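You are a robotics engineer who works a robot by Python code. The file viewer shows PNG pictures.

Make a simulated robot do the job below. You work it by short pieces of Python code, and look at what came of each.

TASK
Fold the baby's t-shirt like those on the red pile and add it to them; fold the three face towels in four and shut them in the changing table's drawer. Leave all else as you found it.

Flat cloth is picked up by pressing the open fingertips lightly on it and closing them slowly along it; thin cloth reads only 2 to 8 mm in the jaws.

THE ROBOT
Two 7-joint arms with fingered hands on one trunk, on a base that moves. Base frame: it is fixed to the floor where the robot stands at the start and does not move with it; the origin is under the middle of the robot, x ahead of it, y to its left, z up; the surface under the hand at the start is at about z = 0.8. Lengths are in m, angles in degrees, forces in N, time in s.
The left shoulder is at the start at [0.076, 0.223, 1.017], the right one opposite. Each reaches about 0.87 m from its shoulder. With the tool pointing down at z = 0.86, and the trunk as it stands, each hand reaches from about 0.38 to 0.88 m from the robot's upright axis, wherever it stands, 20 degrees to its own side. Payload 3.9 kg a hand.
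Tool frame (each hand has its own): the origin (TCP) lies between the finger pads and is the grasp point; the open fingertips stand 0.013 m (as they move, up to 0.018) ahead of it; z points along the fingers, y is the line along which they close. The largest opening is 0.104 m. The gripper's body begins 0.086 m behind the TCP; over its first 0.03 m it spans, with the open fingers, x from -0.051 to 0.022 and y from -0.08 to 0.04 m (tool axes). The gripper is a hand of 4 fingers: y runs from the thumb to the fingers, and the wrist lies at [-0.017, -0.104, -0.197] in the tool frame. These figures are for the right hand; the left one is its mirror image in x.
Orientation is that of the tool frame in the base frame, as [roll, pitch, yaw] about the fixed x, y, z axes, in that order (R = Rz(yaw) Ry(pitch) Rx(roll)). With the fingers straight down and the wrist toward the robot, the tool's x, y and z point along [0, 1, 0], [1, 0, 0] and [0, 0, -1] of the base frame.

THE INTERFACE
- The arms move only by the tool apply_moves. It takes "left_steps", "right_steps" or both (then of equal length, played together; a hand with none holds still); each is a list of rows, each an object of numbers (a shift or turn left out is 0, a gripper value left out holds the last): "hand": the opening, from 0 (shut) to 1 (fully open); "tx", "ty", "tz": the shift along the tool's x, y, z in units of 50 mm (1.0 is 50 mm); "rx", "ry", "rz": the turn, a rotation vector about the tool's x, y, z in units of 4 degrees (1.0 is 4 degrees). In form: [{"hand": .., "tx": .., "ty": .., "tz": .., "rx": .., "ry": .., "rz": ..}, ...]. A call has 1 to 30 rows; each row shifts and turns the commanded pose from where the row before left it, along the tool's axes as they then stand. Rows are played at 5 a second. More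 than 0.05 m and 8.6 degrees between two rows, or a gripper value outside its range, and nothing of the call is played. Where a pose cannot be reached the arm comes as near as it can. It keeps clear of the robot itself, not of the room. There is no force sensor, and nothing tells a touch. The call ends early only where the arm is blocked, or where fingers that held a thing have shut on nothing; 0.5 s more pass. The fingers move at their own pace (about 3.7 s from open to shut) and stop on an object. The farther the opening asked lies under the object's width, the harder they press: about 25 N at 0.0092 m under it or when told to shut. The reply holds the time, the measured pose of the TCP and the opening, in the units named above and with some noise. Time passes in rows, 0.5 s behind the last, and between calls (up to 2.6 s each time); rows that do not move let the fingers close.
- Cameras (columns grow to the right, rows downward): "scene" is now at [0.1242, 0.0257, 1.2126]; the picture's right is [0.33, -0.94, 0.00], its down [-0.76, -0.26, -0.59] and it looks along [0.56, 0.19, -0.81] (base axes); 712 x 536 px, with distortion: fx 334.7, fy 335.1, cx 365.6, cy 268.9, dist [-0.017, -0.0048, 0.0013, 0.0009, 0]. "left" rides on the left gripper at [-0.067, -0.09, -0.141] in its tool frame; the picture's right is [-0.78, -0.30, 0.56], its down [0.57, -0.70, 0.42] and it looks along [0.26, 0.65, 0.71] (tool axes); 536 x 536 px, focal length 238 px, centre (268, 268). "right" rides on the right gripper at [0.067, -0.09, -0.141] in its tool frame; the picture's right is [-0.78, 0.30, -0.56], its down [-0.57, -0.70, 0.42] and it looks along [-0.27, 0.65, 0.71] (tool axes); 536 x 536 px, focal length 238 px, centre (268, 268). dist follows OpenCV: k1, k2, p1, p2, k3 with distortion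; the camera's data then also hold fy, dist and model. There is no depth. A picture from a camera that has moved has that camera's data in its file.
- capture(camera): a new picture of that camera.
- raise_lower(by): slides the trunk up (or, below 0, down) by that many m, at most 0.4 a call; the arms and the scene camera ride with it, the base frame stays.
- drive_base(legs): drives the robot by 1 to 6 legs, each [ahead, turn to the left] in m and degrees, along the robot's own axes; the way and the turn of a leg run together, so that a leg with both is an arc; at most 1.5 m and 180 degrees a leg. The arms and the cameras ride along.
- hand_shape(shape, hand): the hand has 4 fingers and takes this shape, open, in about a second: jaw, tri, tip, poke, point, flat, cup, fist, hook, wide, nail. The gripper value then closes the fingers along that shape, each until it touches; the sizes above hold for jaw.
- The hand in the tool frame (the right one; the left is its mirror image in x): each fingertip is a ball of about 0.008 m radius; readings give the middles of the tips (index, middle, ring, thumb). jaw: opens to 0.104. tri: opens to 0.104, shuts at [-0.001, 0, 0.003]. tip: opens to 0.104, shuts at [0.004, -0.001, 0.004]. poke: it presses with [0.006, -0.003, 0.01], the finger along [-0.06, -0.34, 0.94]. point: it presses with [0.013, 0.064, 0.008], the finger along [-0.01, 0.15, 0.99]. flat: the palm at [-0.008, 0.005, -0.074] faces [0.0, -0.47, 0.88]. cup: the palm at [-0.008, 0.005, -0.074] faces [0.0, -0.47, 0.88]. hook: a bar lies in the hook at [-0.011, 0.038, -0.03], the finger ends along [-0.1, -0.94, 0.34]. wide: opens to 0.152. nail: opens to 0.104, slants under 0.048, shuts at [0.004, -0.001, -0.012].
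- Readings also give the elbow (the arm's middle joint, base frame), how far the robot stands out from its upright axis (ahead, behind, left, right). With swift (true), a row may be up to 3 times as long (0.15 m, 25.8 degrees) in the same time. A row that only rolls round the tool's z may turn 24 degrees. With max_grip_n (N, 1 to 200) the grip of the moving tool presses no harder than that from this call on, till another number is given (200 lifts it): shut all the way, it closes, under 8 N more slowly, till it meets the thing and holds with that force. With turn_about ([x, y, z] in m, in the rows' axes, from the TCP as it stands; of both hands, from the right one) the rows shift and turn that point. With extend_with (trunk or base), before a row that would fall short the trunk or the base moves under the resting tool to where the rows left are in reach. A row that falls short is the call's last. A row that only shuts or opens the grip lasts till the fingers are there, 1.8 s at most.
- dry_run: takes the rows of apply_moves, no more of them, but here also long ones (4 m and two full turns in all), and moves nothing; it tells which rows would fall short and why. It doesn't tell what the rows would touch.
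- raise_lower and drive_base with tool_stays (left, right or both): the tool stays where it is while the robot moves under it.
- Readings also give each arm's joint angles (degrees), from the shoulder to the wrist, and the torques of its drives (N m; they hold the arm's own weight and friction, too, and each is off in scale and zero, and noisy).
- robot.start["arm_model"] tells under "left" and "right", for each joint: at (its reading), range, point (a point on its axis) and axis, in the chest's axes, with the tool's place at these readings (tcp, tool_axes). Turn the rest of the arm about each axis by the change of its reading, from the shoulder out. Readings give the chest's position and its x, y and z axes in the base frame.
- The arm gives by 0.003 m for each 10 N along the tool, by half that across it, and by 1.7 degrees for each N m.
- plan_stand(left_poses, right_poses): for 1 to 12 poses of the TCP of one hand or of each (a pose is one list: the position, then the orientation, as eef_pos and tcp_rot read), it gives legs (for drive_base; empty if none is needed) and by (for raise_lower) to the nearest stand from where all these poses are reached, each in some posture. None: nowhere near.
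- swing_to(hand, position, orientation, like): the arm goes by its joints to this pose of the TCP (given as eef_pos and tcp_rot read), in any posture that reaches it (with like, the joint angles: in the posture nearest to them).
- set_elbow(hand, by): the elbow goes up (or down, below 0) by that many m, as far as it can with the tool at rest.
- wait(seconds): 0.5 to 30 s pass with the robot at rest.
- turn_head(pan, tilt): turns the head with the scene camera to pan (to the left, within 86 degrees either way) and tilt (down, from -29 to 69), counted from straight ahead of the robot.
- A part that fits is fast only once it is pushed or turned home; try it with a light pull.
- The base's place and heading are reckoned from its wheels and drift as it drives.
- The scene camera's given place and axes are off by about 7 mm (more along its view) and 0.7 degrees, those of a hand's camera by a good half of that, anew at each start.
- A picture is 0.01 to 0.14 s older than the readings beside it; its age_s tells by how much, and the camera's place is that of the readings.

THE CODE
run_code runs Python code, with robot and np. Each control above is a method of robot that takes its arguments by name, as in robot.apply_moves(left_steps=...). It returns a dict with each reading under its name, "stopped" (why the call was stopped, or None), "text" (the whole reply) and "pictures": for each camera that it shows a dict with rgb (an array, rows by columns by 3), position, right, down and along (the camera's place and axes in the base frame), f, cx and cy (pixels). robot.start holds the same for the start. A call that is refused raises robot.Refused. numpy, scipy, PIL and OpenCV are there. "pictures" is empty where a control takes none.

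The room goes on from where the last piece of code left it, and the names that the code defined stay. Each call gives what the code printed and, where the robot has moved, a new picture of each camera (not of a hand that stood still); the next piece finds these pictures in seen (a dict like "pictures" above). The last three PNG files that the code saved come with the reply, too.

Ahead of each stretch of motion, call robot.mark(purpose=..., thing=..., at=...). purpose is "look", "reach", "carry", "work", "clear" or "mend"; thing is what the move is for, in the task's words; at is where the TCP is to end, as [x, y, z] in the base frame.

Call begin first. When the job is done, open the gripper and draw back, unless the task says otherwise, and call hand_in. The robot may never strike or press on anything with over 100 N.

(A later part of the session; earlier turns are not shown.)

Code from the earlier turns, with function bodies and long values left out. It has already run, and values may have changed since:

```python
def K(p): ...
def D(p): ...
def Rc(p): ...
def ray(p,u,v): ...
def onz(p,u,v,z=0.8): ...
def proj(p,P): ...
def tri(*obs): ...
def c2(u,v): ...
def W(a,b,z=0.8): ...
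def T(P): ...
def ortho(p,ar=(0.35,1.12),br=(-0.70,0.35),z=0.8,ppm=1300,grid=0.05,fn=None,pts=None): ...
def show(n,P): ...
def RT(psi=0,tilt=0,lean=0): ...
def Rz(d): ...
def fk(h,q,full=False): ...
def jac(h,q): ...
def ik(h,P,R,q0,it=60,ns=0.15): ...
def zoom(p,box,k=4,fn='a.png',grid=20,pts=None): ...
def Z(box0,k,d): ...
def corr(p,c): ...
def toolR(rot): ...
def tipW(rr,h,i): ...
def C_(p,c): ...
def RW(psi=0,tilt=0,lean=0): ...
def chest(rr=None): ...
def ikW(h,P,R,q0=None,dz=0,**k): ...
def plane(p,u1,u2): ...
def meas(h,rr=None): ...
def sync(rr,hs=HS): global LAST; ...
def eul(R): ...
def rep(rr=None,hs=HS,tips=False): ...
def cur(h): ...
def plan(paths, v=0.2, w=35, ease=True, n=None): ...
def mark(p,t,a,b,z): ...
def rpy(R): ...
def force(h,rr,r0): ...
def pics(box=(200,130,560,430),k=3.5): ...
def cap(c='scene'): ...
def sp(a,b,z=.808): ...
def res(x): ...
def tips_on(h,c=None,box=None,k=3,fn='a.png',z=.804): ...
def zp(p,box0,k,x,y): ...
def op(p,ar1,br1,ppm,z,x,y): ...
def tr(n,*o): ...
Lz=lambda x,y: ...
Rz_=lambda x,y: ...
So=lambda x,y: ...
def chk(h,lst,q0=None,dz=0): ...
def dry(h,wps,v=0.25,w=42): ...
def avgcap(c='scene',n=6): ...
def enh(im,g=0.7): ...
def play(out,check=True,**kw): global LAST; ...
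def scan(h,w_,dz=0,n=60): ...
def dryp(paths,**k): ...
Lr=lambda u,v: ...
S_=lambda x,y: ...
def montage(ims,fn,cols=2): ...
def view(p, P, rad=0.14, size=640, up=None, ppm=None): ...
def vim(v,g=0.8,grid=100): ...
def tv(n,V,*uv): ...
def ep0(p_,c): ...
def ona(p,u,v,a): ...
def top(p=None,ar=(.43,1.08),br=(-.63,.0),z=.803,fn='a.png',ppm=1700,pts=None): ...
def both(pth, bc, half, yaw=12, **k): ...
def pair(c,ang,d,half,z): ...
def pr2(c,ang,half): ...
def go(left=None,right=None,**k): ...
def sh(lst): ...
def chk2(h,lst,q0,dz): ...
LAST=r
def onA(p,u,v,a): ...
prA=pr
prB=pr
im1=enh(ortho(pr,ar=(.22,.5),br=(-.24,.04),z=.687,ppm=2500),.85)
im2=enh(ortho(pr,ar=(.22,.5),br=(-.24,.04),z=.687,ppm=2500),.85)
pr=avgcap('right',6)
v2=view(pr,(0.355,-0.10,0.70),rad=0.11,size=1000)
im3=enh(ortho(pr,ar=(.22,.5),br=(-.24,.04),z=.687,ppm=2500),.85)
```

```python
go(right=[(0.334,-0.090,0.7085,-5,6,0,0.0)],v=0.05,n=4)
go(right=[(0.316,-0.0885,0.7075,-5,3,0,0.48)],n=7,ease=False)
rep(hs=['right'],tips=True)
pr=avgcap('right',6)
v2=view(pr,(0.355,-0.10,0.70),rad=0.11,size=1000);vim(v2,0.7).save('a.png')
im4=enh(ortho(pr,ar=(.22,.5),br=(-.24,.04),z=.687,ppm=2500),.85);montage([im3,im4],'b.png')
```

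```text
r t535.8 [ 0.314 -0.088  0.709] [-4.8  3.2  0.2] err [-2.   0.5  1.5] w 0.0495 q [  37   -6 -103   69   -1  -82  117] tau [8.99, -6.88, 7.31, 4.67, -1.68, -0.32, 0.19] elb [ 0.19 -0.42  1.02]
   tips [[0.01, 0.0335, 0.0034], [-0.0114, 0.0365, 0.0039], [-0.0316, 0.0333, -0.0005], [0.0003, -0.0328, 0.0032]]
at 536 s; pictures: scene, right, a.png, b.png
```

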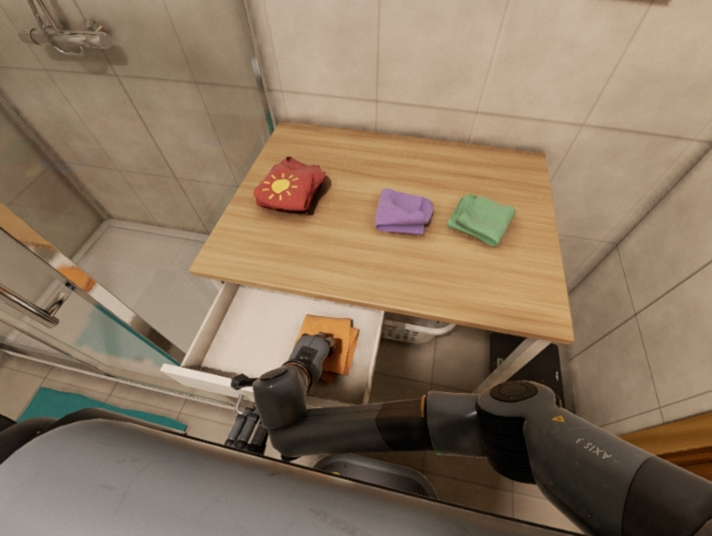

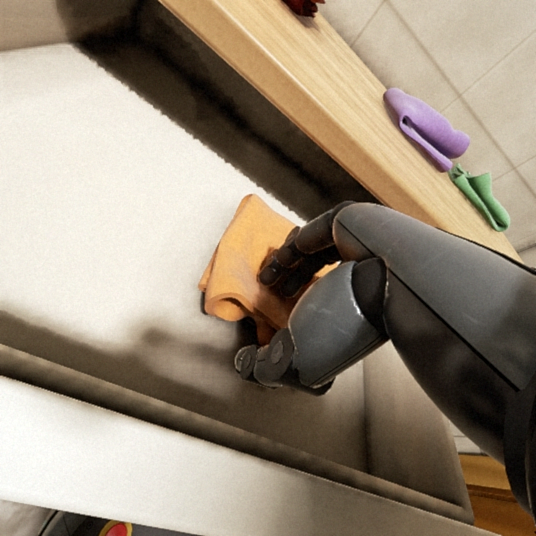

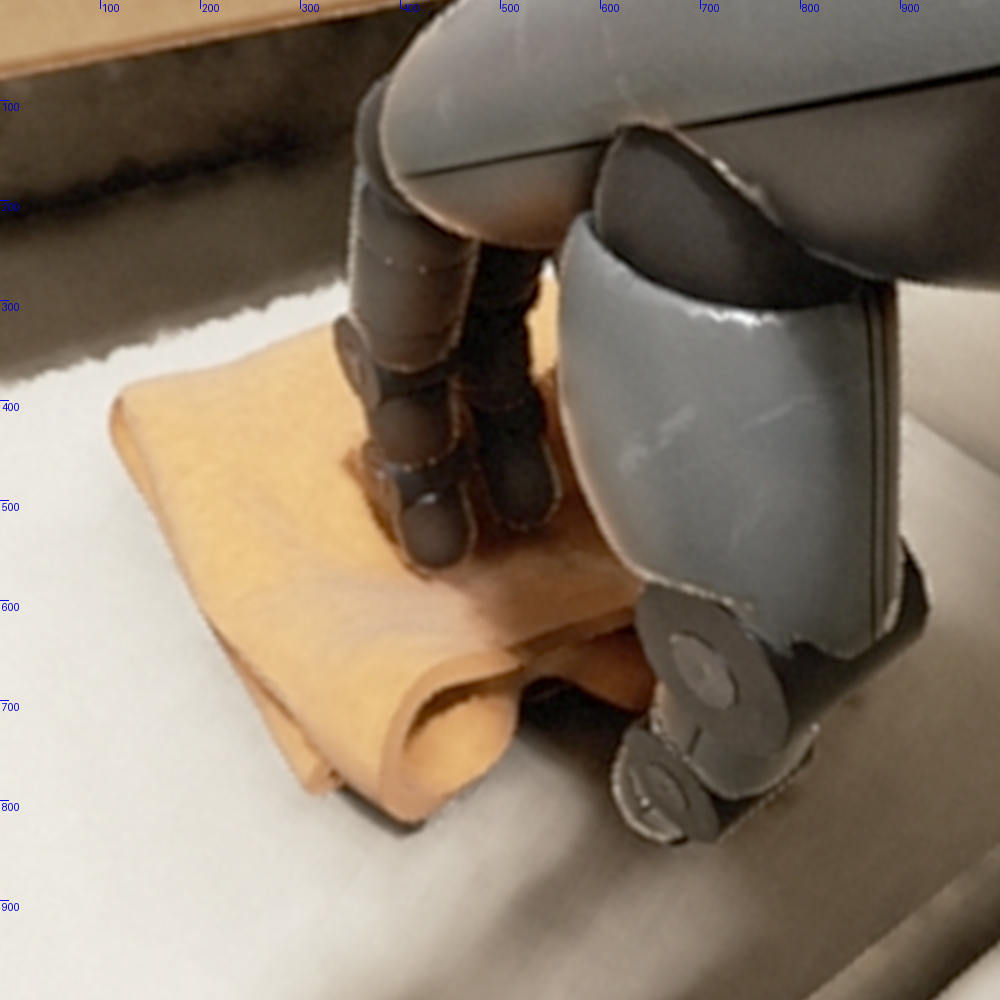

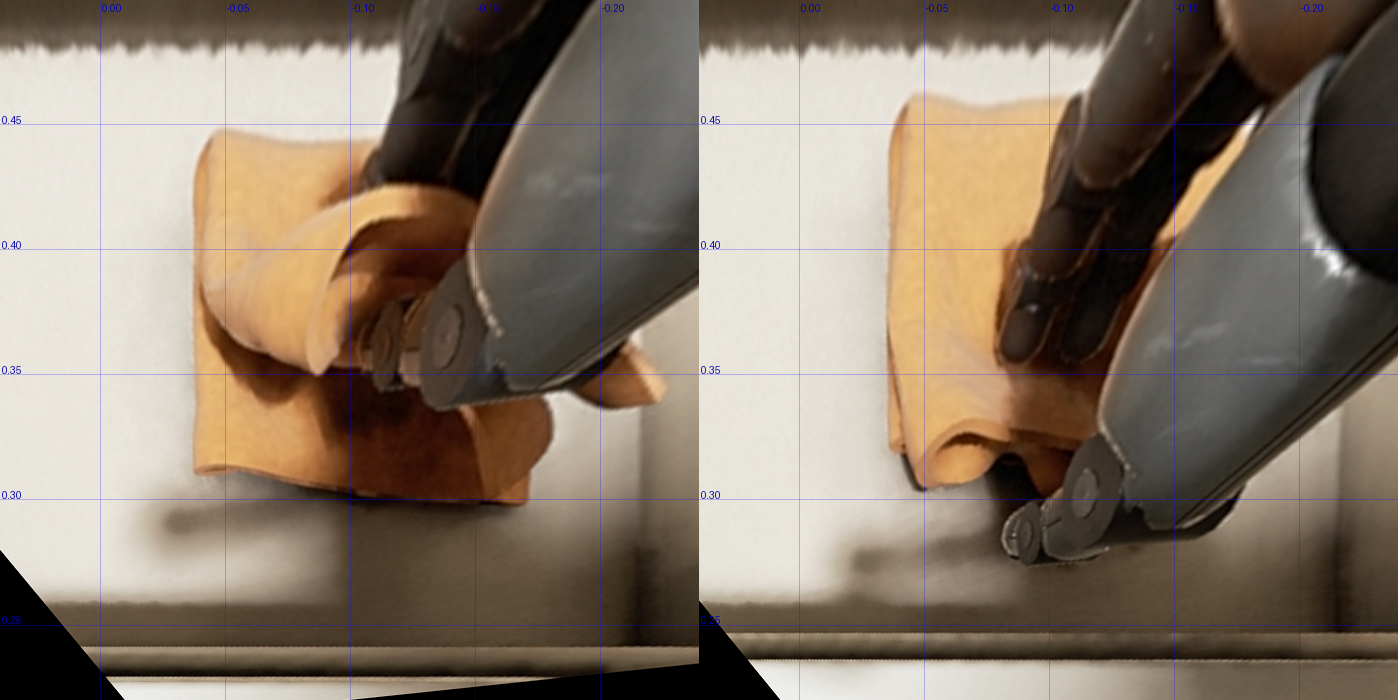

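```python
ps=avgcap('scene',8)
top(ps,ar=(.24,.5),br=(-.24,.02),z=.69,fn='a.png',ppm=3500)
```

```text
at 536 s; pictures: a.png
```

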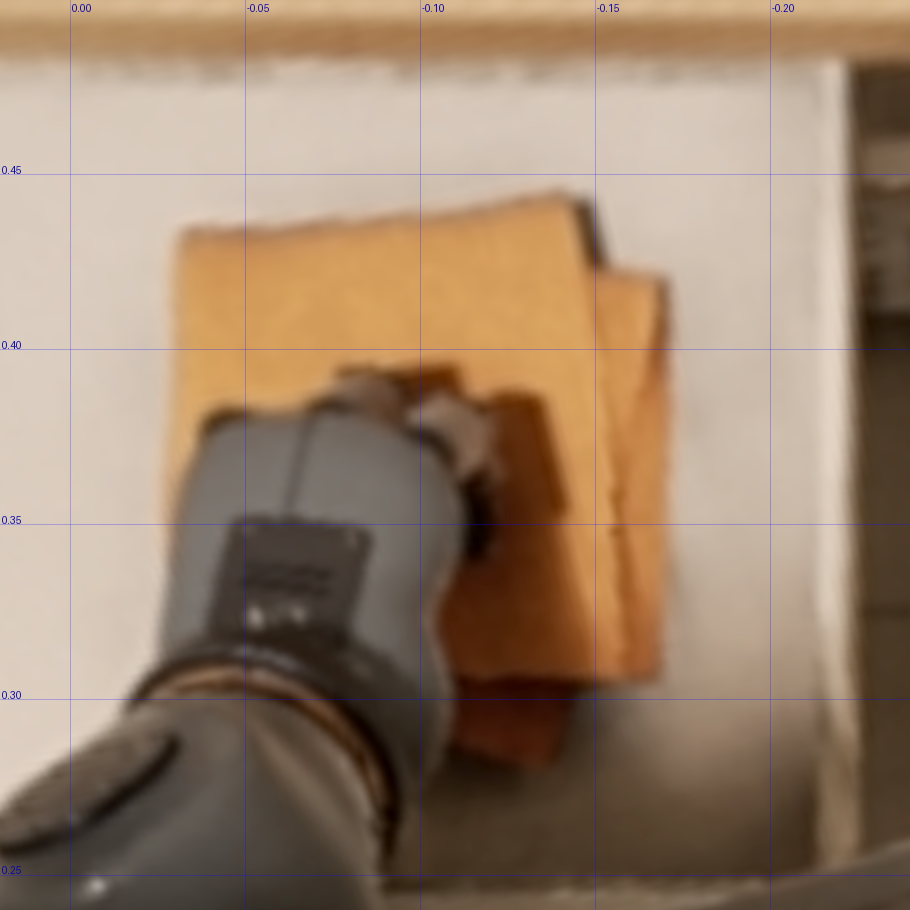

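```python
mark('carry','orange face towel',0.37,-0.095,0.702)
go(right=[(0.316,-0.0885,0.7020,-5,3,0,0.48)],n=2)
go(right=[(0.370,-0.095,0.7008,-3,3,0,1.0)],n=10)
rep(hs=['right'],tips=True)
print([T(tipW(LAST,'right',i)).round(4) for i in range(4)])
pr=avgcap('right',6)
v2=view(pr,(0.44,-0.10,0.72),rad=0.12,size=1000);vim(v2,0.7).save('a.png')
im5=enh(ortho(pr,ar=(.3,.6),br=(-.24,.04),z=.687,ppm=2500),.85);montage([im4,im5],'b.png')
```

```text
r t539.2 [ 0.3677 -0.0945  0.7036] [-3.2  3.2  0. ] err [-2.3  0.5  2.8] w 0.0936 q [  40   -5 -100   64    1  -75  112] tau [11.71, -5.63, 7.27, 3.92, -1.32, -0.23, 0.12] elb [ 0.21 -0.42  1.03]
   tips [[0.0127, 0.0602, 0.0011], [-0.011, 0.063, 0.0043], [-0.0353, 0.0607, -0.0001], [-0.0002, -0.0599, 0.0006]]
[array([ 0.4285, -0.0851,  0.7059]), array([ 0.4301, -0.1089,  0.7028]), array([ 0.4263, -0.1331,  0.7071]), array([ 0.308 , -0.0914,  0.6997])]
at 540 s; pictures: scene, right, a.png, b.png
```

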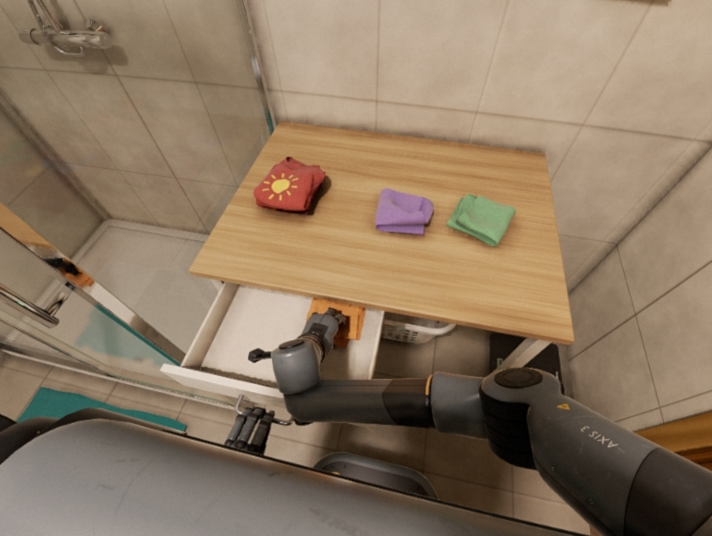

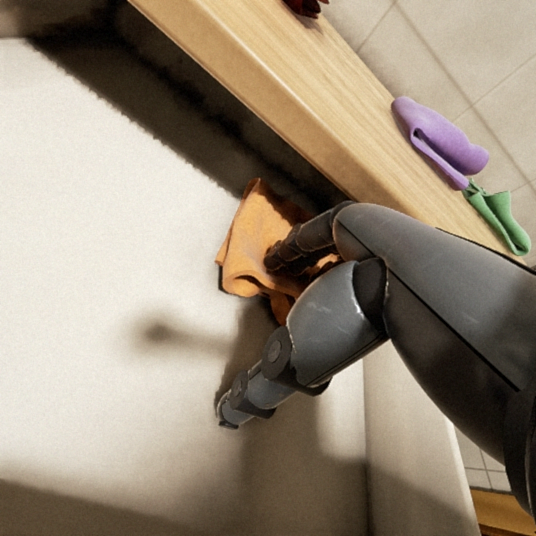

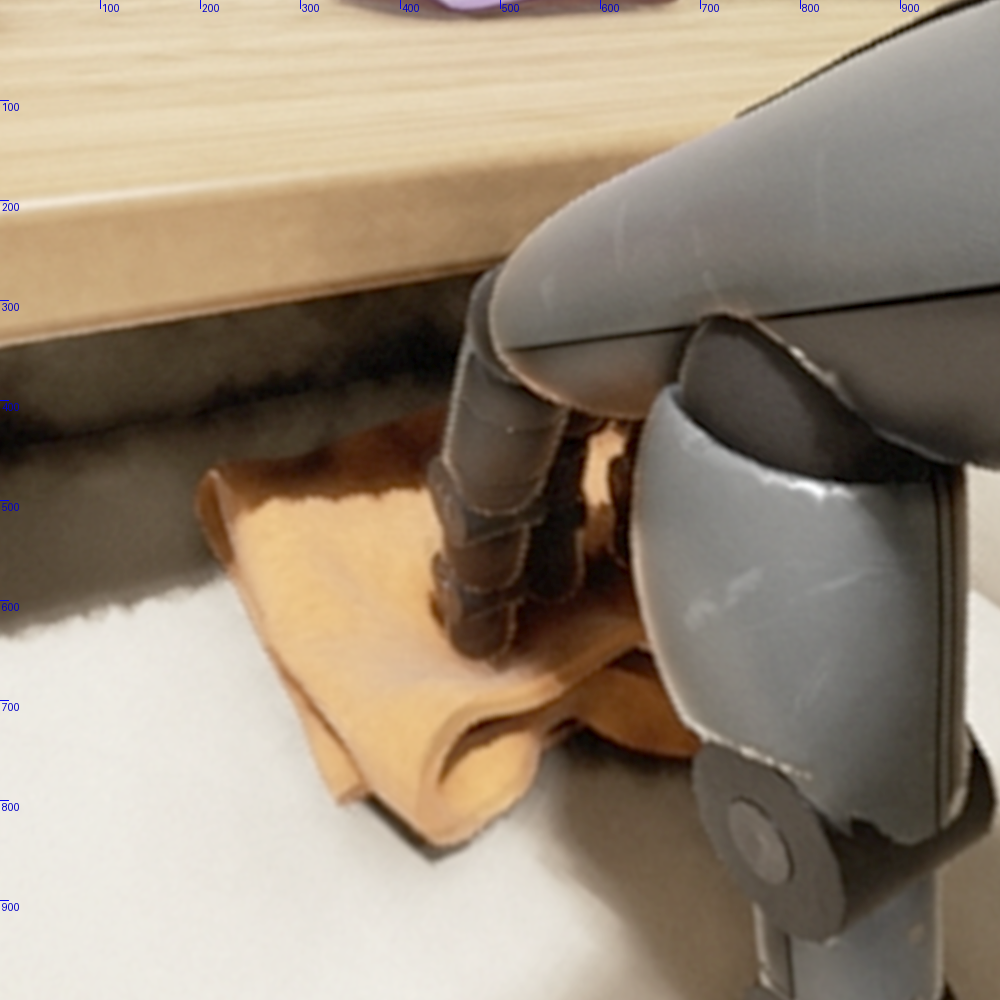

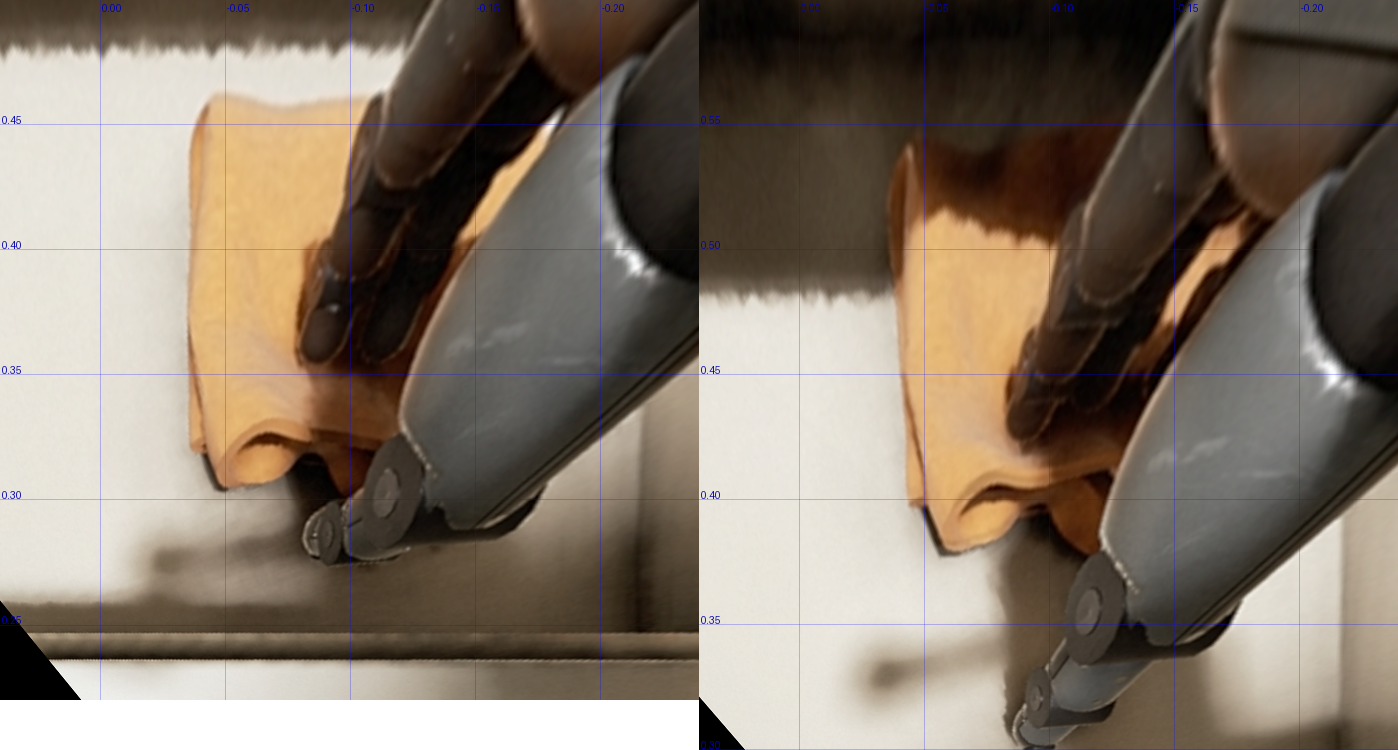

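```python
mark('carry','orange face towel',0.375,-0.083,0.701)
go(right=[(0.366,-0.094,0.722,-3,4,0,1.0),(0.343,-0.084,0.724,-1,4,0,1.0),(0.340,-0.083,0.7005,0,3,0,1.0)],v=0.07)
go(right=[(0.376,-0.083,0.7005,0,3,0,1.0)],v=0.06,n=4)
rep(hs=['right'])
mark('clear','orange face towel',0.345,-0.10,0.80)
go(right=[(0.372,-0.083,0.718,0,4,0,1.0),(0.352,-0.088,0.745,0,6,0,0.92),(0.345,-0.11,0.80,0,8,0,0.8)],v=0.12)
rep(hs=['right'])
pr=avgcap('right',6);ps=avgcap('scene',6)
v2=view(pr,(0.46,-0.10,0.70),rad=0.11,size=1000);vim(v2,0.6).save('a.png')
montage([enh(ortho(pr,ar=(.3,.6),br=(-.24,.04),z=.687,ppm=2500),.7),enh(ortho(ps,ar=(.3,.6),br=(-.24,.04),z=.687,ppm=2500),.7)],'b.png')
```

```text
r t542.9 [ 0.374  -0.0822  0.7031] [-0.3  3.3 -0.1] err [-2.   0.8  2.6] w 0.1014 q [  42   -7 -101   61    2  -72  111] tau [11.58, -5.5, 7.33, 4.08, -1.56, -0.31, 0.2] elb [ 0.21 -0.41  1.03]
r t544.6 [ 0.3427 -0.109   0.8028] [-0.3  8.1  0.4] err [-2.3  1.   2.8] w 0.0828 q [ 43   5 -98  91  -3 -91 109] tau [10.76, -4.05, 9.33, 5.55, -1.84, -0.37, 0.12] elb [ 0.23 -0.47  1.04]
at 545 s; pictures: scene, right, a.png, b.png
```

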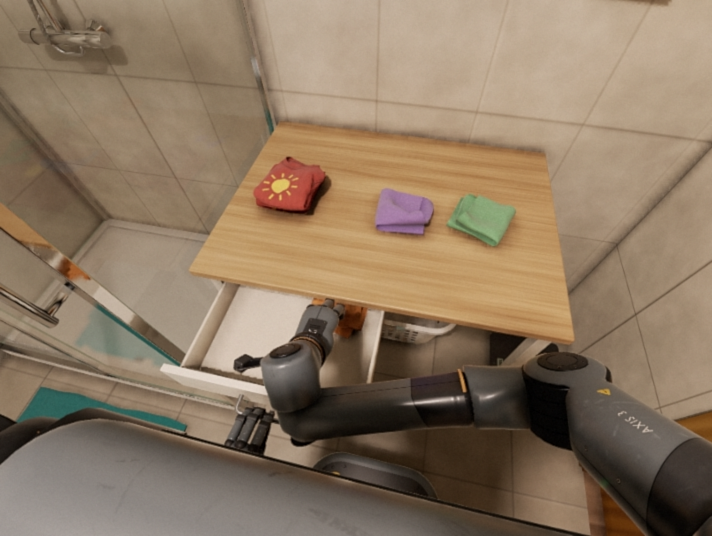

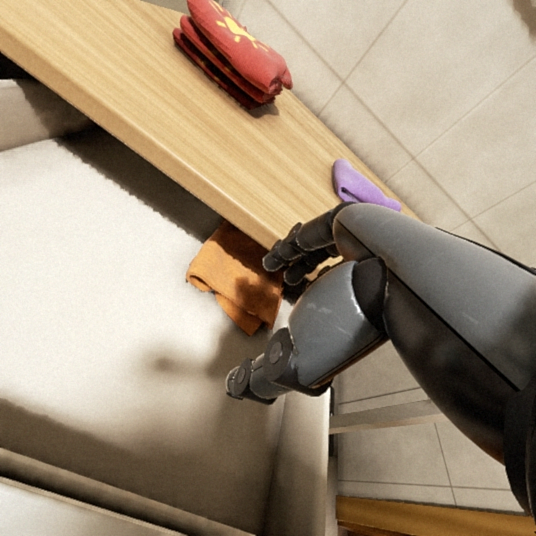

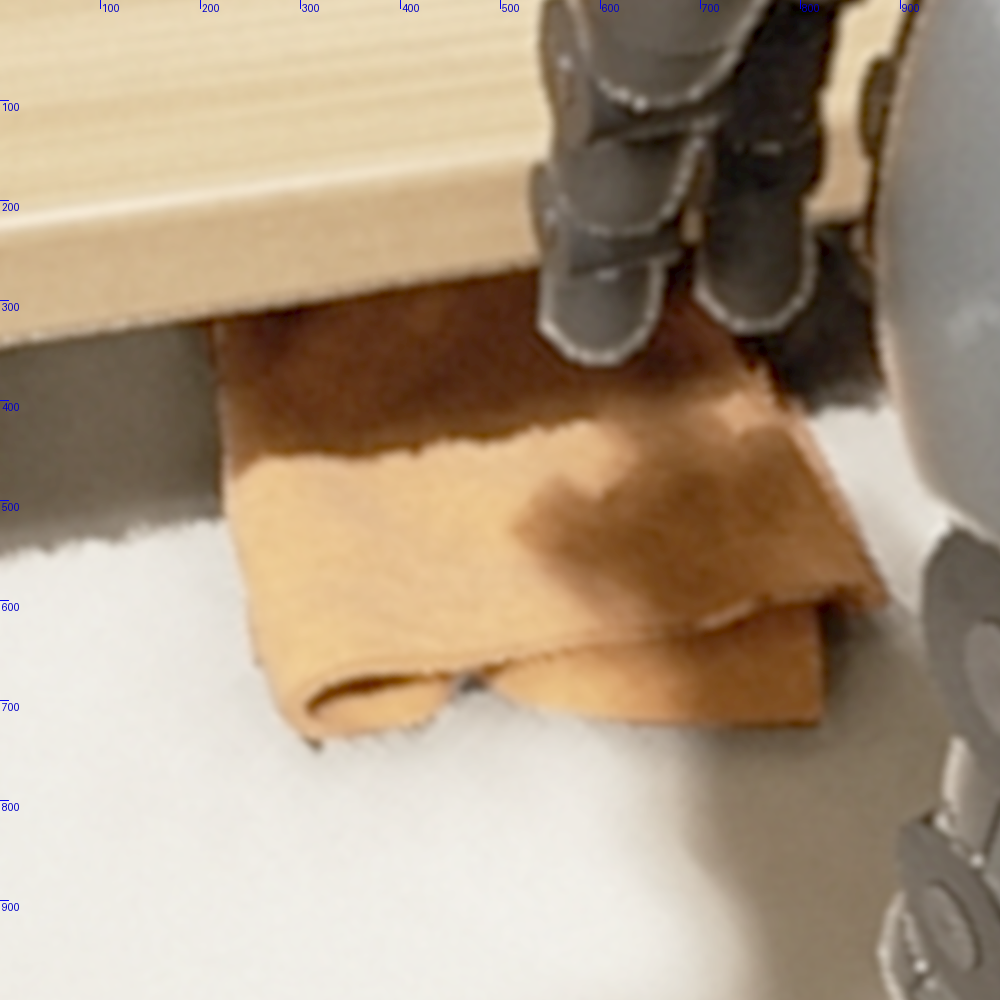

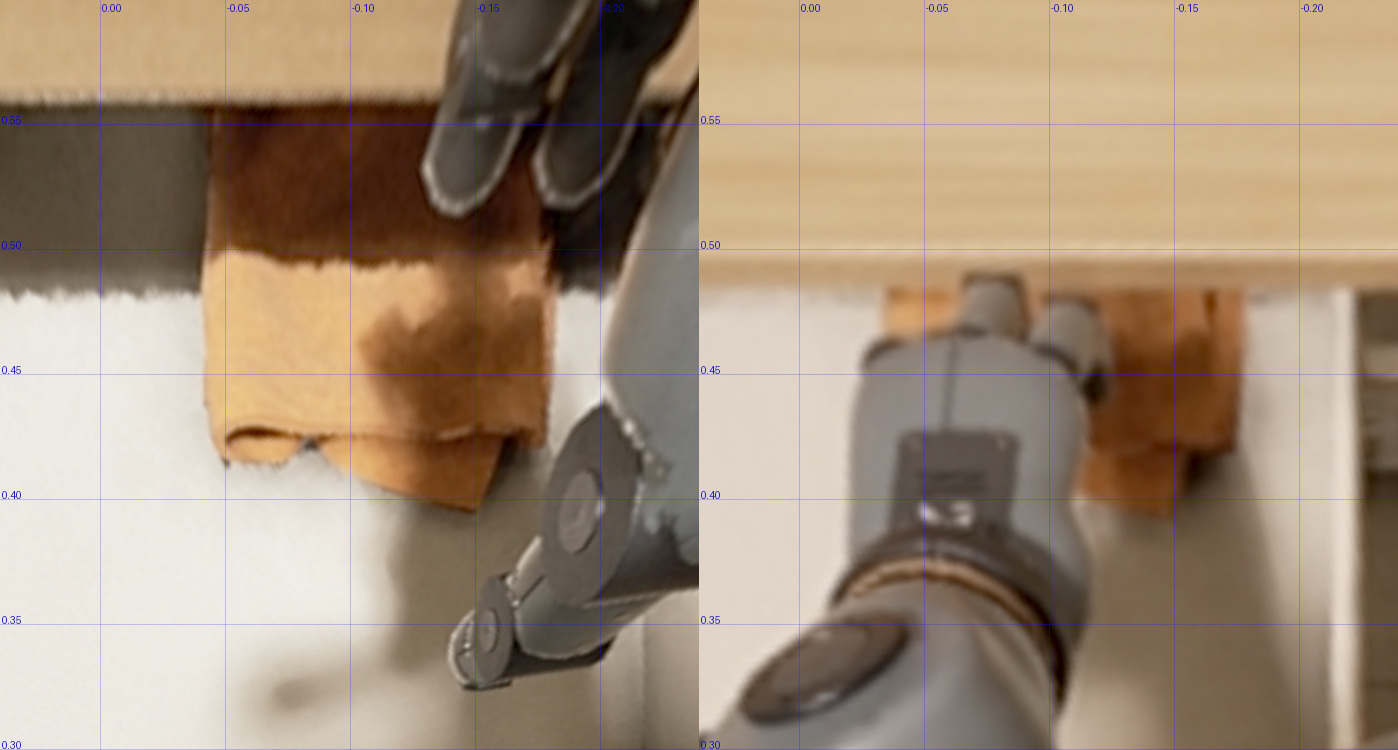

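```python
q0=np.array(LAST['right_joint angles'],float)
for psi,ti,le in((90,24,0),(85,24,-6),(80,24,-5),(90,24,-10)):
    print(psi,ti,le);chk('right',[(0.45,-0.1,0.95,45,20,0),(0.34,0.08,0.88,psi,ti,le),(0.335,0.125,0.785,psi,ti,le),(0.335,0.075,0.735,psi,ti,le),(0.335,0.03,0.708,psi,ti,le)],q0=q0)
psP=ps
mark('reach','purple face towel',0.615,-0.228,0.885)
go(right=[(0.375,-0.135,0.865,0,12,0,0.75),(0.50,-0.19,0.895,0,14,0,0.68),(0.615,-0.228,0.885,0,14,0,0.62)],v=0.22)
rep(hs=['right'])
pr=avgcap('right',6);prP=pr
v1=view(pr,(0.71,-0.228,0.82),rad=0.11,size=900);v2=view(psP,(0.71,-0.228,0.82),rad=0.11,size=900);v3=view(prB,(0.71,-0.228,0.82),rad=0.11,size=900);v4=view(prA,(0.71,-0.228,0.82),rad=0.11,size=900)
montage([vim(v1),vim(v2),vim(v3),vim(v4)],'a.png')
```

```text
90 24 0
r (0.45, -0.1, 0.95, 45, 20, 0) [ 55.  29. -83. 108.   3. -49.  70.] 0.0 36 elb [ 0.29 -0.57  1.12] wr [ 0.34 -0.23  1.1 ]
r (0.34, 0.08, 0.88, 90, 24, 0) [  69.    1. -100.   74.   24.   -3.   48.] 0.0 24 elb [ 0.3  -0.42  1.14] wr [ 0.36 -0.1   1.02]
r (0.335, 0.125, 0.785, 90, 24, 0) [  60.  -23. -116.   32.   33.   14.   46.] 0.013 0 elb [ 0.22 -0.33  1.1 ] wr [ 0.36 -0.06  0.92]
r (0.335, 0.075, 0.735, 90, 24, 0) [  51.  -17. -110.   33.   22.   17.   42.] 0.0 6 elb [ 0.21 -0.36  1.06] wr [ 0.35 -0.1   0.87]
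r (0.335, 0.03, 0.708, 90, 24, 0) [  44.   -9. -103.   38.    8.   17.   43.] 0.0 14 elb [ 0.21 -0.4   1.04] wr [ 0.35 -0.15  0.85]
85 24 -6
r (0.45, -0.1, 0.95, 45, 20, 0) [ 55.  29. -83. 108.   3. -49.  70.] 0.0 36 elb [ 0.29 -0.57  1.12] wr [ 0.34 -0.23  1.1 ]
r (0.34, 0.08, 0.88, 85, 24, -6) [ 58.   1. -93.  77.   8. -17.  49.] 0.0 24 elb [ 0.28 -0.43  1.1 ] wr [ 0.32 -0.09  1.02]
r (0.335, 0.125, 0.785, 85, 24, -6) [ 45. -20. -93.  41.  11.  -3.  34.] 0.0 3 elb [ 0.2  -0.35  1.06] wr [ 0.32 -0.05  0.92]
r (0.335, 0.075, 0.735, 85, 24, -6) [ 38. -13. -90.  44.  11.   0.  24.] 0.0 10 elb [ 0.19 -0.38  1.03] wr [ 0.32 -0.1   0.87]
r (0.335, 0.03, 0.708, 85, 24, -6) [ 34.  -6. -89.  50.  11.   2.  20.] 0.0 17 elb [ 0.19 -0.42  1.01] wr [ 0.32 -0.14  0.85]
80 24 -5
r (0.45, -0.1, 0.95, 45, 20, 0) [ 55.  29. -83. 108.   3. -49.  70.] 0.0 36 elb [ 0.29 -0.57  1.12] wr [ 0.34 -0.23  1.1 ]
r (0.34, 0.08, 0.88, 80, 24, -5) [ 55.   1. -92.  78.   4. -22.  52.] 0.0 24 elb [ 0.27 -0.43  1.08] wr [ 0.31 -0.09  1.02]
r (0.335, 0.125, 0.785, 80, 24, -5) [ 41. -20. -88.  40.  -3.  -5.  43.] 0.0 3 elb [ 0.19 -0.35  1.05] wr [ 0.3  -0.05  0.92]
r (0.335, 0.075, 0.735, 80, 24, -5) [ 32. -15. -84.  43.  -6.  -1.  34.] 0.0 8 elb [ 0.17 -0.38  1.02] wr [ 0.3  -0.1   0.87]
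r (0.335, 0.03, 0.708, 80, 24, -5) [ 28.  -7. -83.  48.  -6.   1.  31.] 0.0 16 elb [ 0.16 -0.42  1.  ] wr [ 0.3  -0.14  0.85]
90 24 -10
r (0.45, -0.1, 0.95, 45, 20, 0) [ 55.  29. -83. 108.   3. -49.  70.] 0.0 36 elb [ 0.29 -0.57  1.12] wr [ 0.34 -0.23  1.1 ]
r (0.34, 0.08, 0.88, 90, 24, -10) [ 60.   2. -95.  77.   7. -15.  47.] 0.0 25 elb [ 0.28 -0.43  1.1 ] wr [ 0.32 -0.1   1.02]
r (0.335, 0.125, 0.785, 90, 24, -10) [ 47. -19. -94.  41.  11.  -1.  31.] 0.0 4 elb [ 0.2  -0.35  1.06] wr [ 0.32 -0.05  0.92]
r (0.335, 0.075, 0.735, 90, 24, -10) [ 39. -13. -92.  44.  12.   2.  21.] 0.0 10 elb [ 0.19 -0.38  1.03] wr [ 0.32 -0.1   0.87]
r (0.335, 0.03, 0.708, 90, 24, -10) [ 35.  -6. -91.  50.  11.   3.  17.] 0.0 17 elb [ 0.19 -0.42  1.02] wr [ 0.32 -0.15  0.84]
r t547.0 [ 0.6127 -0.2268  0.8883] [-0.1 14.2  0.2] err [-2.3  1.2  3.3] w 0.0657 q [ 58  24 -82  82   8 -65  93] tau [21.18, 1.46, 11.96, 3.34, -1.8, -0.15, 0.2] elb [ 0.3  -0.54  1.12]
at 547 s; pictures: scene, right, a.png
```

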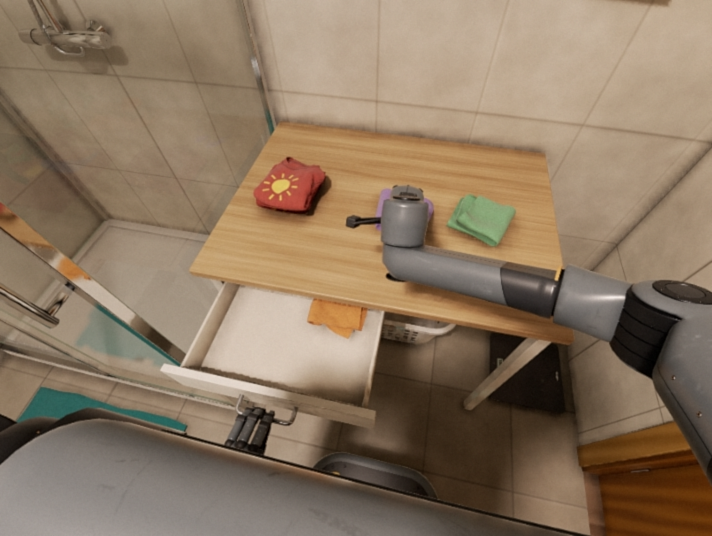

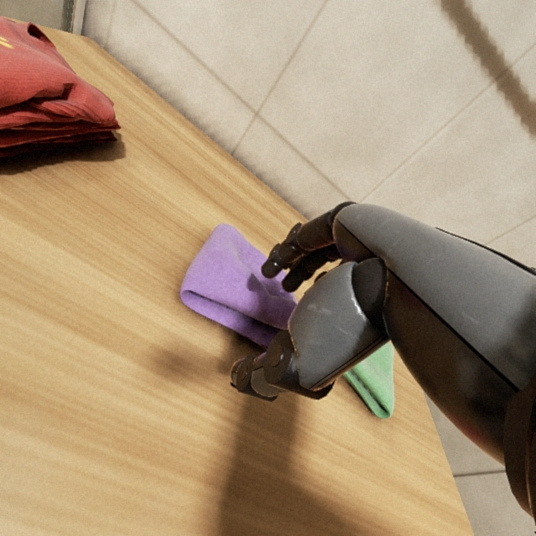

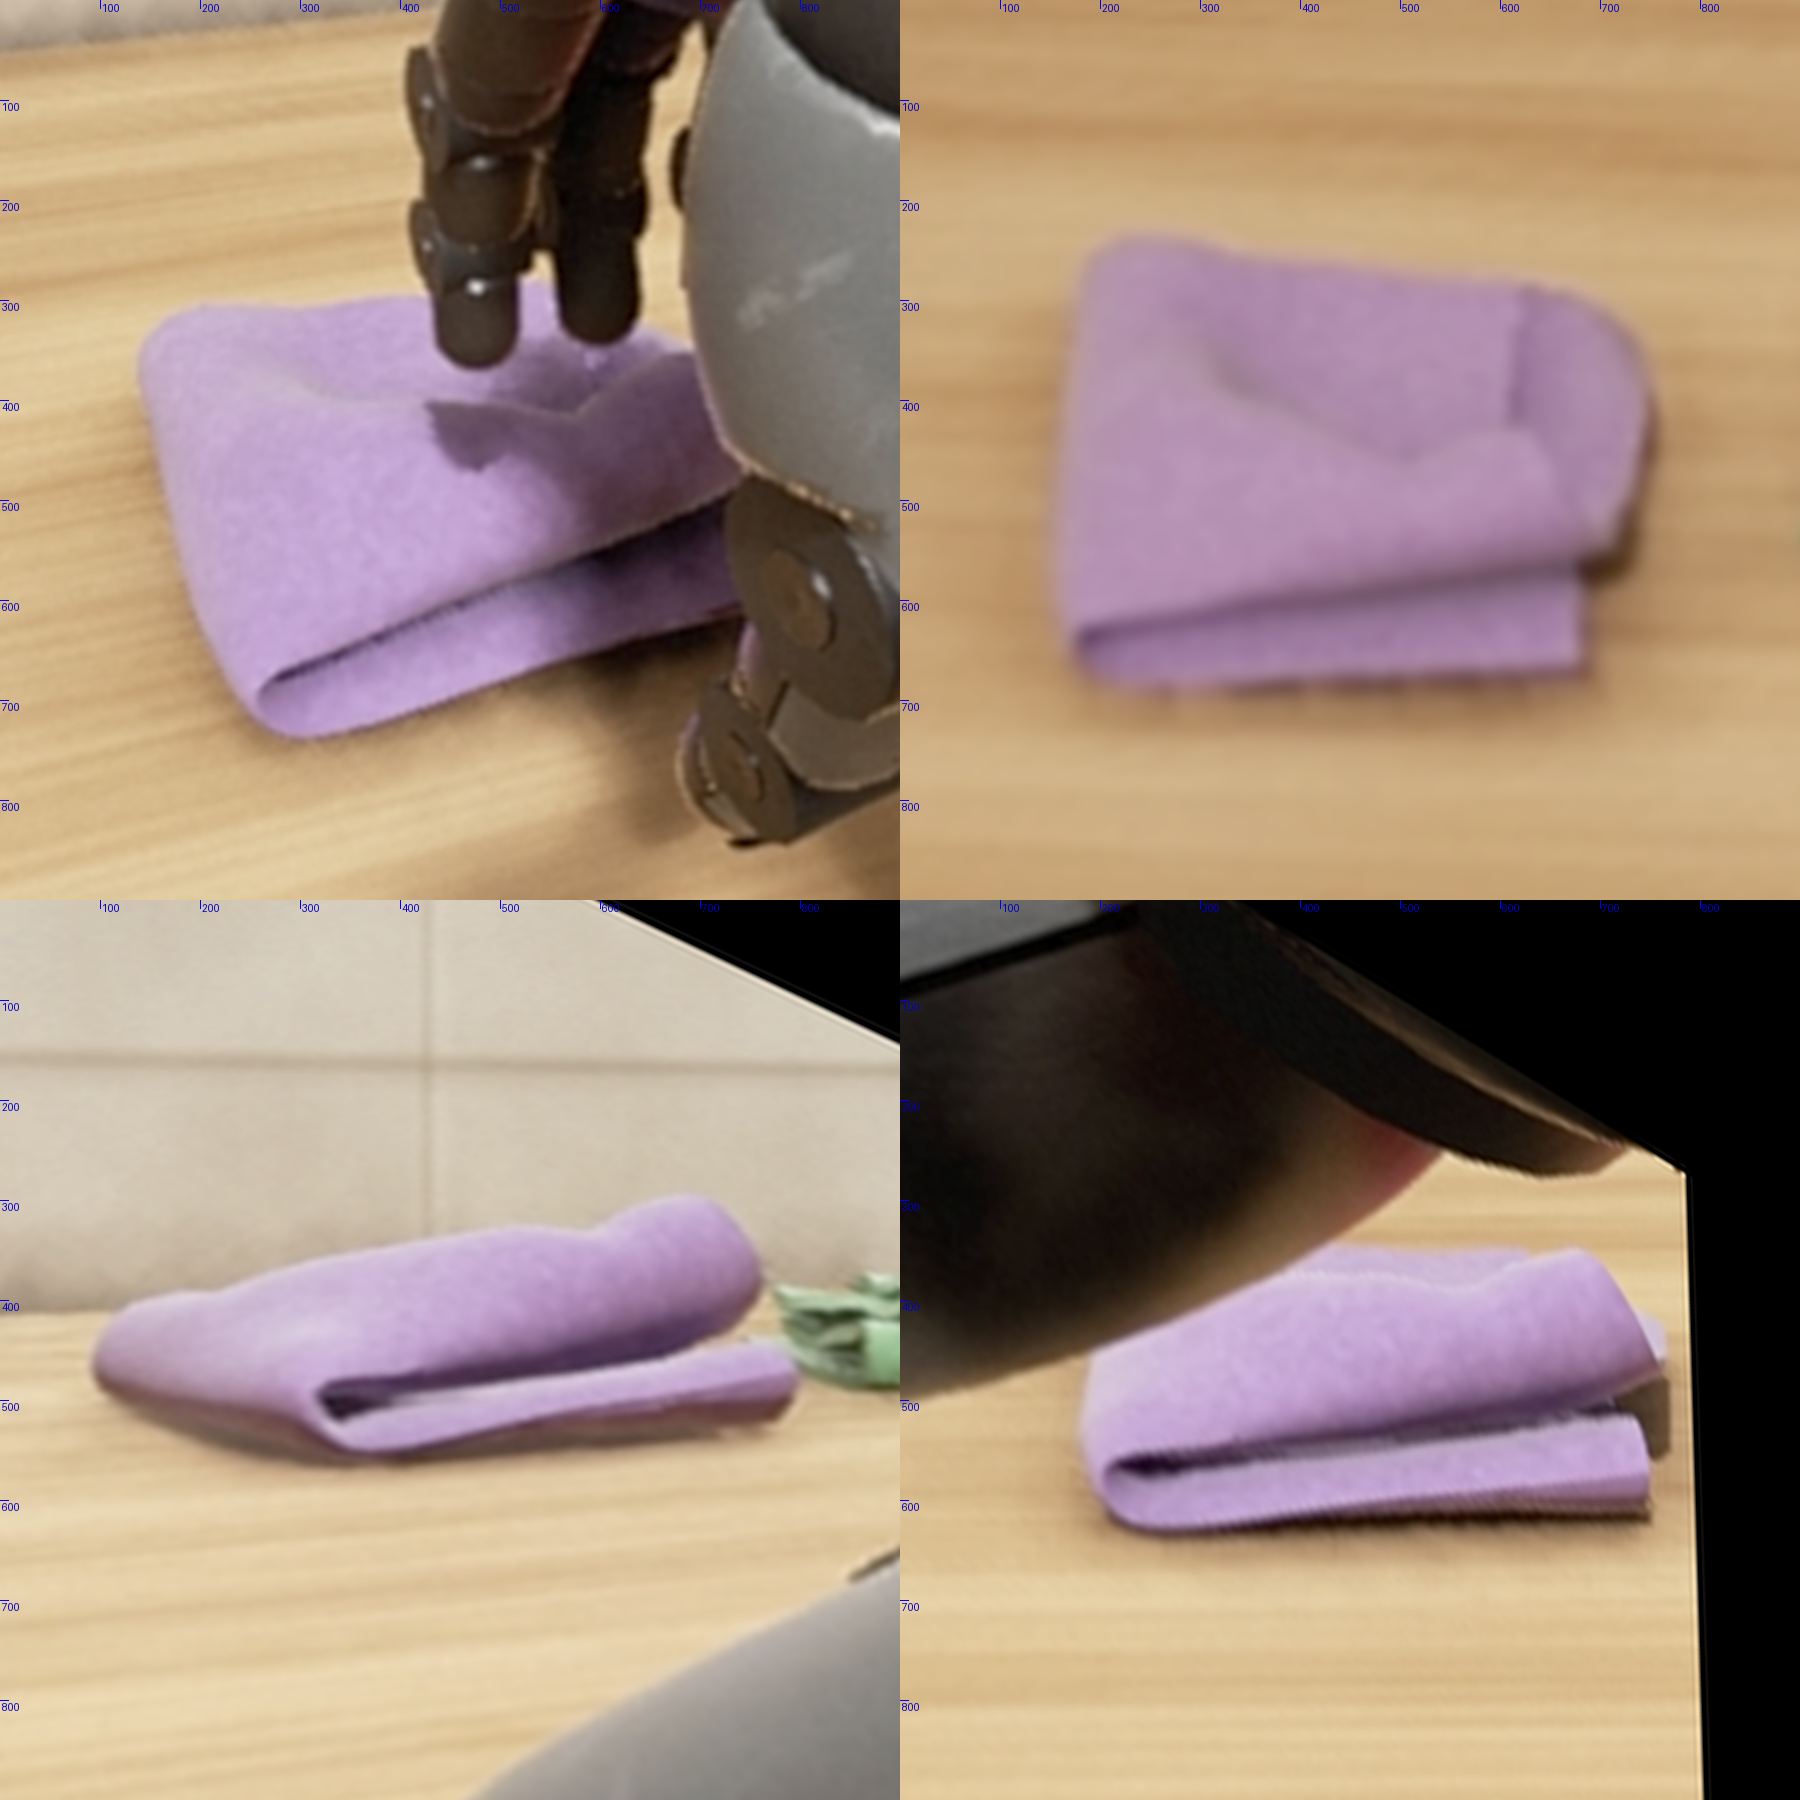

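```python
V=[v1,v2,v3,v4]
tv('nearL',V,(257,693),(175,640),(312,503),(197,575))
tv('notch',V,(577,413),(508,460),(600,335),(565,393))
tv('rolltop',V,(690,352),(620,430),(695,295),(675,348))
tv('lowNR',V,None,(682,655),(800,475),(750,575))
tv('topNR',V,None,(700,545),(765,370),(765,475))
tv('L1 far right',V,(548,285),(615,288),None,(622,350))
print(T(pr['position']))
for u,v in((300,738),(400,718),(550,660),(700,612)): print(T(onz(v1,u,v,0.807)).round(3))
for u,v in((300,668),(450,605),(600,545),(720,492)): print('top edge',T(onz(v1,u,v,0.822)).round(3),T(onz(v1,u,v,0.835)).round(3))
```

```text
nearL [ 0.6507 -0.1693  0.8159] [0.0016 0.0034 0.0008 0.0029]
notch [ 0.6771 -0.2483  0.849 ] [0.0025 0.0056 0.0026 0.0053]
rolltop [ 0.6781 -0.2737  0.8587] [0.0025 0.0053 0.0035 0.0041]
lowNR [ 0.6473 -0.288   0.817 ] [0.0034 0.0006 0.0039]
topNR [ 0.6629 -0.291   0.8374] [0.0033 0.0041 0.0069]
L1 far right [ 0.7582 -0.271   0.8303] [0.001  0.0037 0.0036]
[ 0.49522432 -0.16219091  1.00118121]
[ 0.646 -0.177  0.807]
[ 0.645 -0.197  0.807]
[ 0.65  -0.232  0.807]
[ 0.654 -0.269  0.807]
top edge [ 0.651 -0.179  0.822] [ 0.64  -0.178  0.835]
top edge [ 0.659 -0.212  0.822] [ 0.647 -0.209  0.835]
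top edge [ 0.666 -0.249  0.822] [ 0.654 -0.243  0.835]
top edge [ 0.675 -0.283  0.822] [ 0.661 -0.274  0.835]
at 547 s; pictures: none, as the robot has not moved
```

```python
mark('reach','purple face towel',0.671,-0.225,0.8155)
go(right=[(0.662,-0.226,0.872,1,13,0,0.58),(0.672,-0.225,0.842,2,12,0,0.56),(0.672,-0.225,0.8155,2,12,0,0.55)],v=0.09)
rep(hs=['right'],tips=True)
pr=avgcap('right',4);va=view(pr,(0.69,-0.225,0.82),rad=0.10,size=900)
vim(va).save('a.png')
```

```text
r t548.8 [ 0.6697 -0.2237  0.8221] [ 2.  12.2  0. ] err [-2.3  1.3  6.6] w 0.0573 q [ 59  11 -85  52  12 -46  90] tau [18.23, 0.88, 6.72, 1.83, -0.38, -0.06, 0.01] elb [ 0.3  -0.48  1.11]
   tips [[0.0097, 0.0368, 0.0035], [-0.0106, 0.0358, 0.0036], [-0.033, 0.0367, 0.0007], [-0.0005, -0.0368, 0.0029]]
at 549 s; pictures: scene, right, a.png
```

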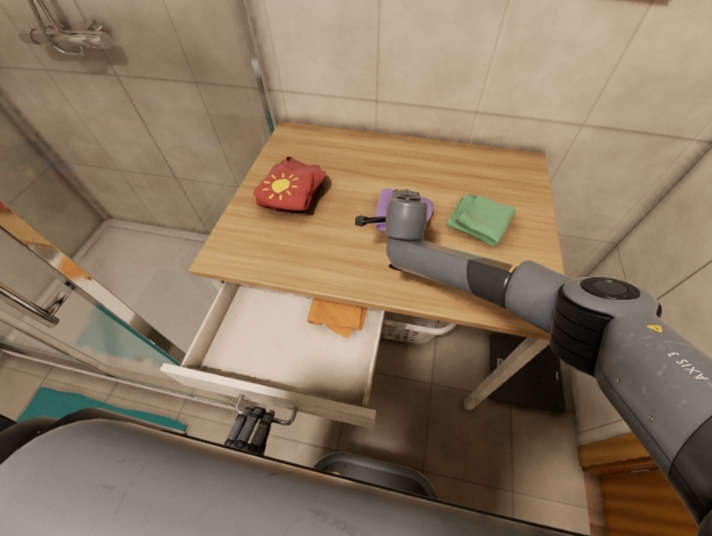

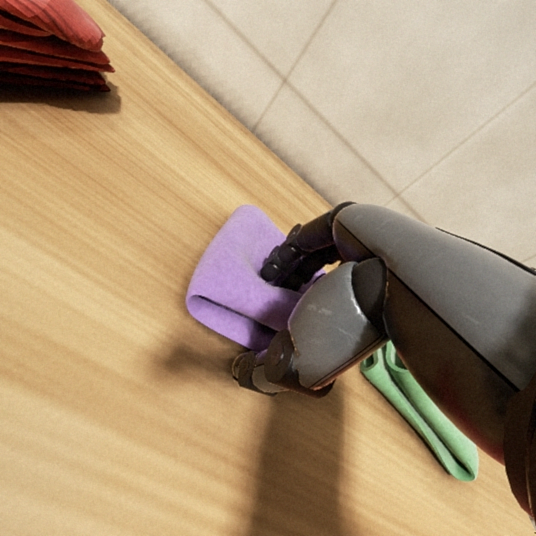

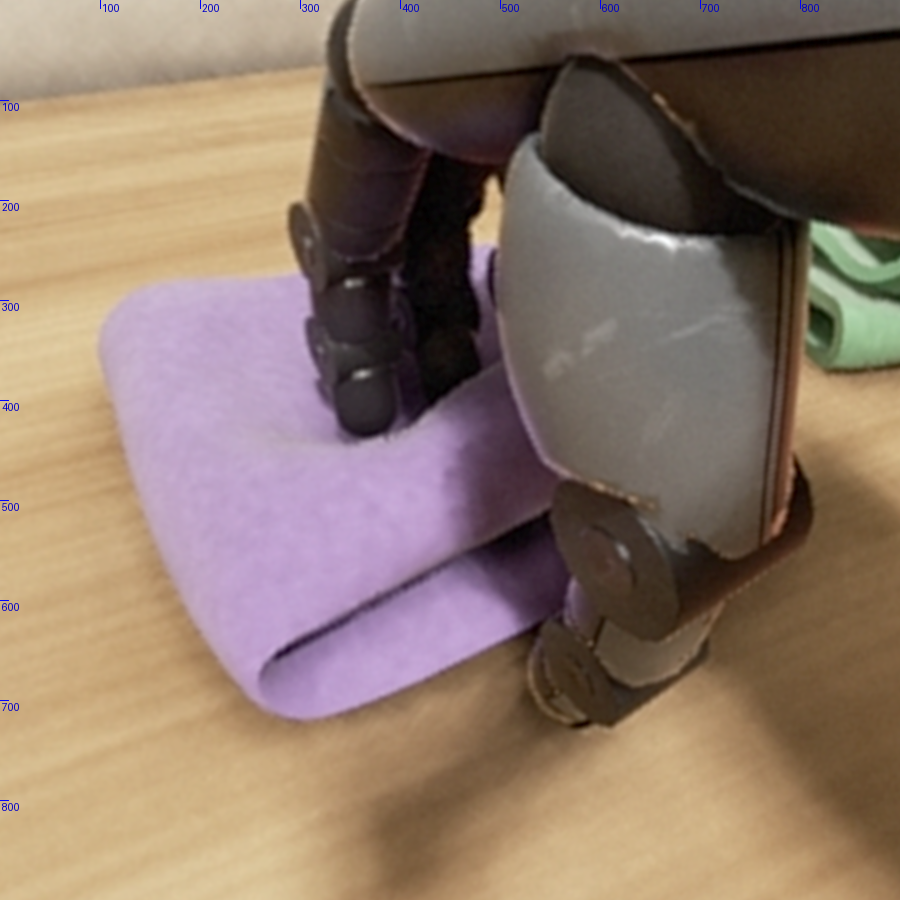

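```python
go(right=[(0.672,-0.225,0.8125,2,16,0,0.0)],n=10,ease=False,max_grip_n=20)
rep(hs=['right'],tips=True)
pr=avgcap('right',4);va=view(pr,(0.69,-0.225,0.82),rad=0.10,size=900)
vim(va).save('a.png')
```

```text
r t551.3 [ 0.6706 -0.2239  0.8191] [ 2.3 16.8 -0.3] err [-1.4  1.1  6.6] w 0.018 q [ 58  11 -86  51   4 -45  96] tau [15.63, 0.25, 5.98, 2.33, 0.0, 0.08, 0.11] elb [ 0.29 -0.48  1.1 ]
   tips [[0.0076, 0.0176, 0.0049], [-0.0101, 0.0176, 0.0038], [-0.0309, 0.014, 0.0011], [0.0015, -0.0067, -0.0005]]
at 551 s; pictures: scene, right, a.png
```

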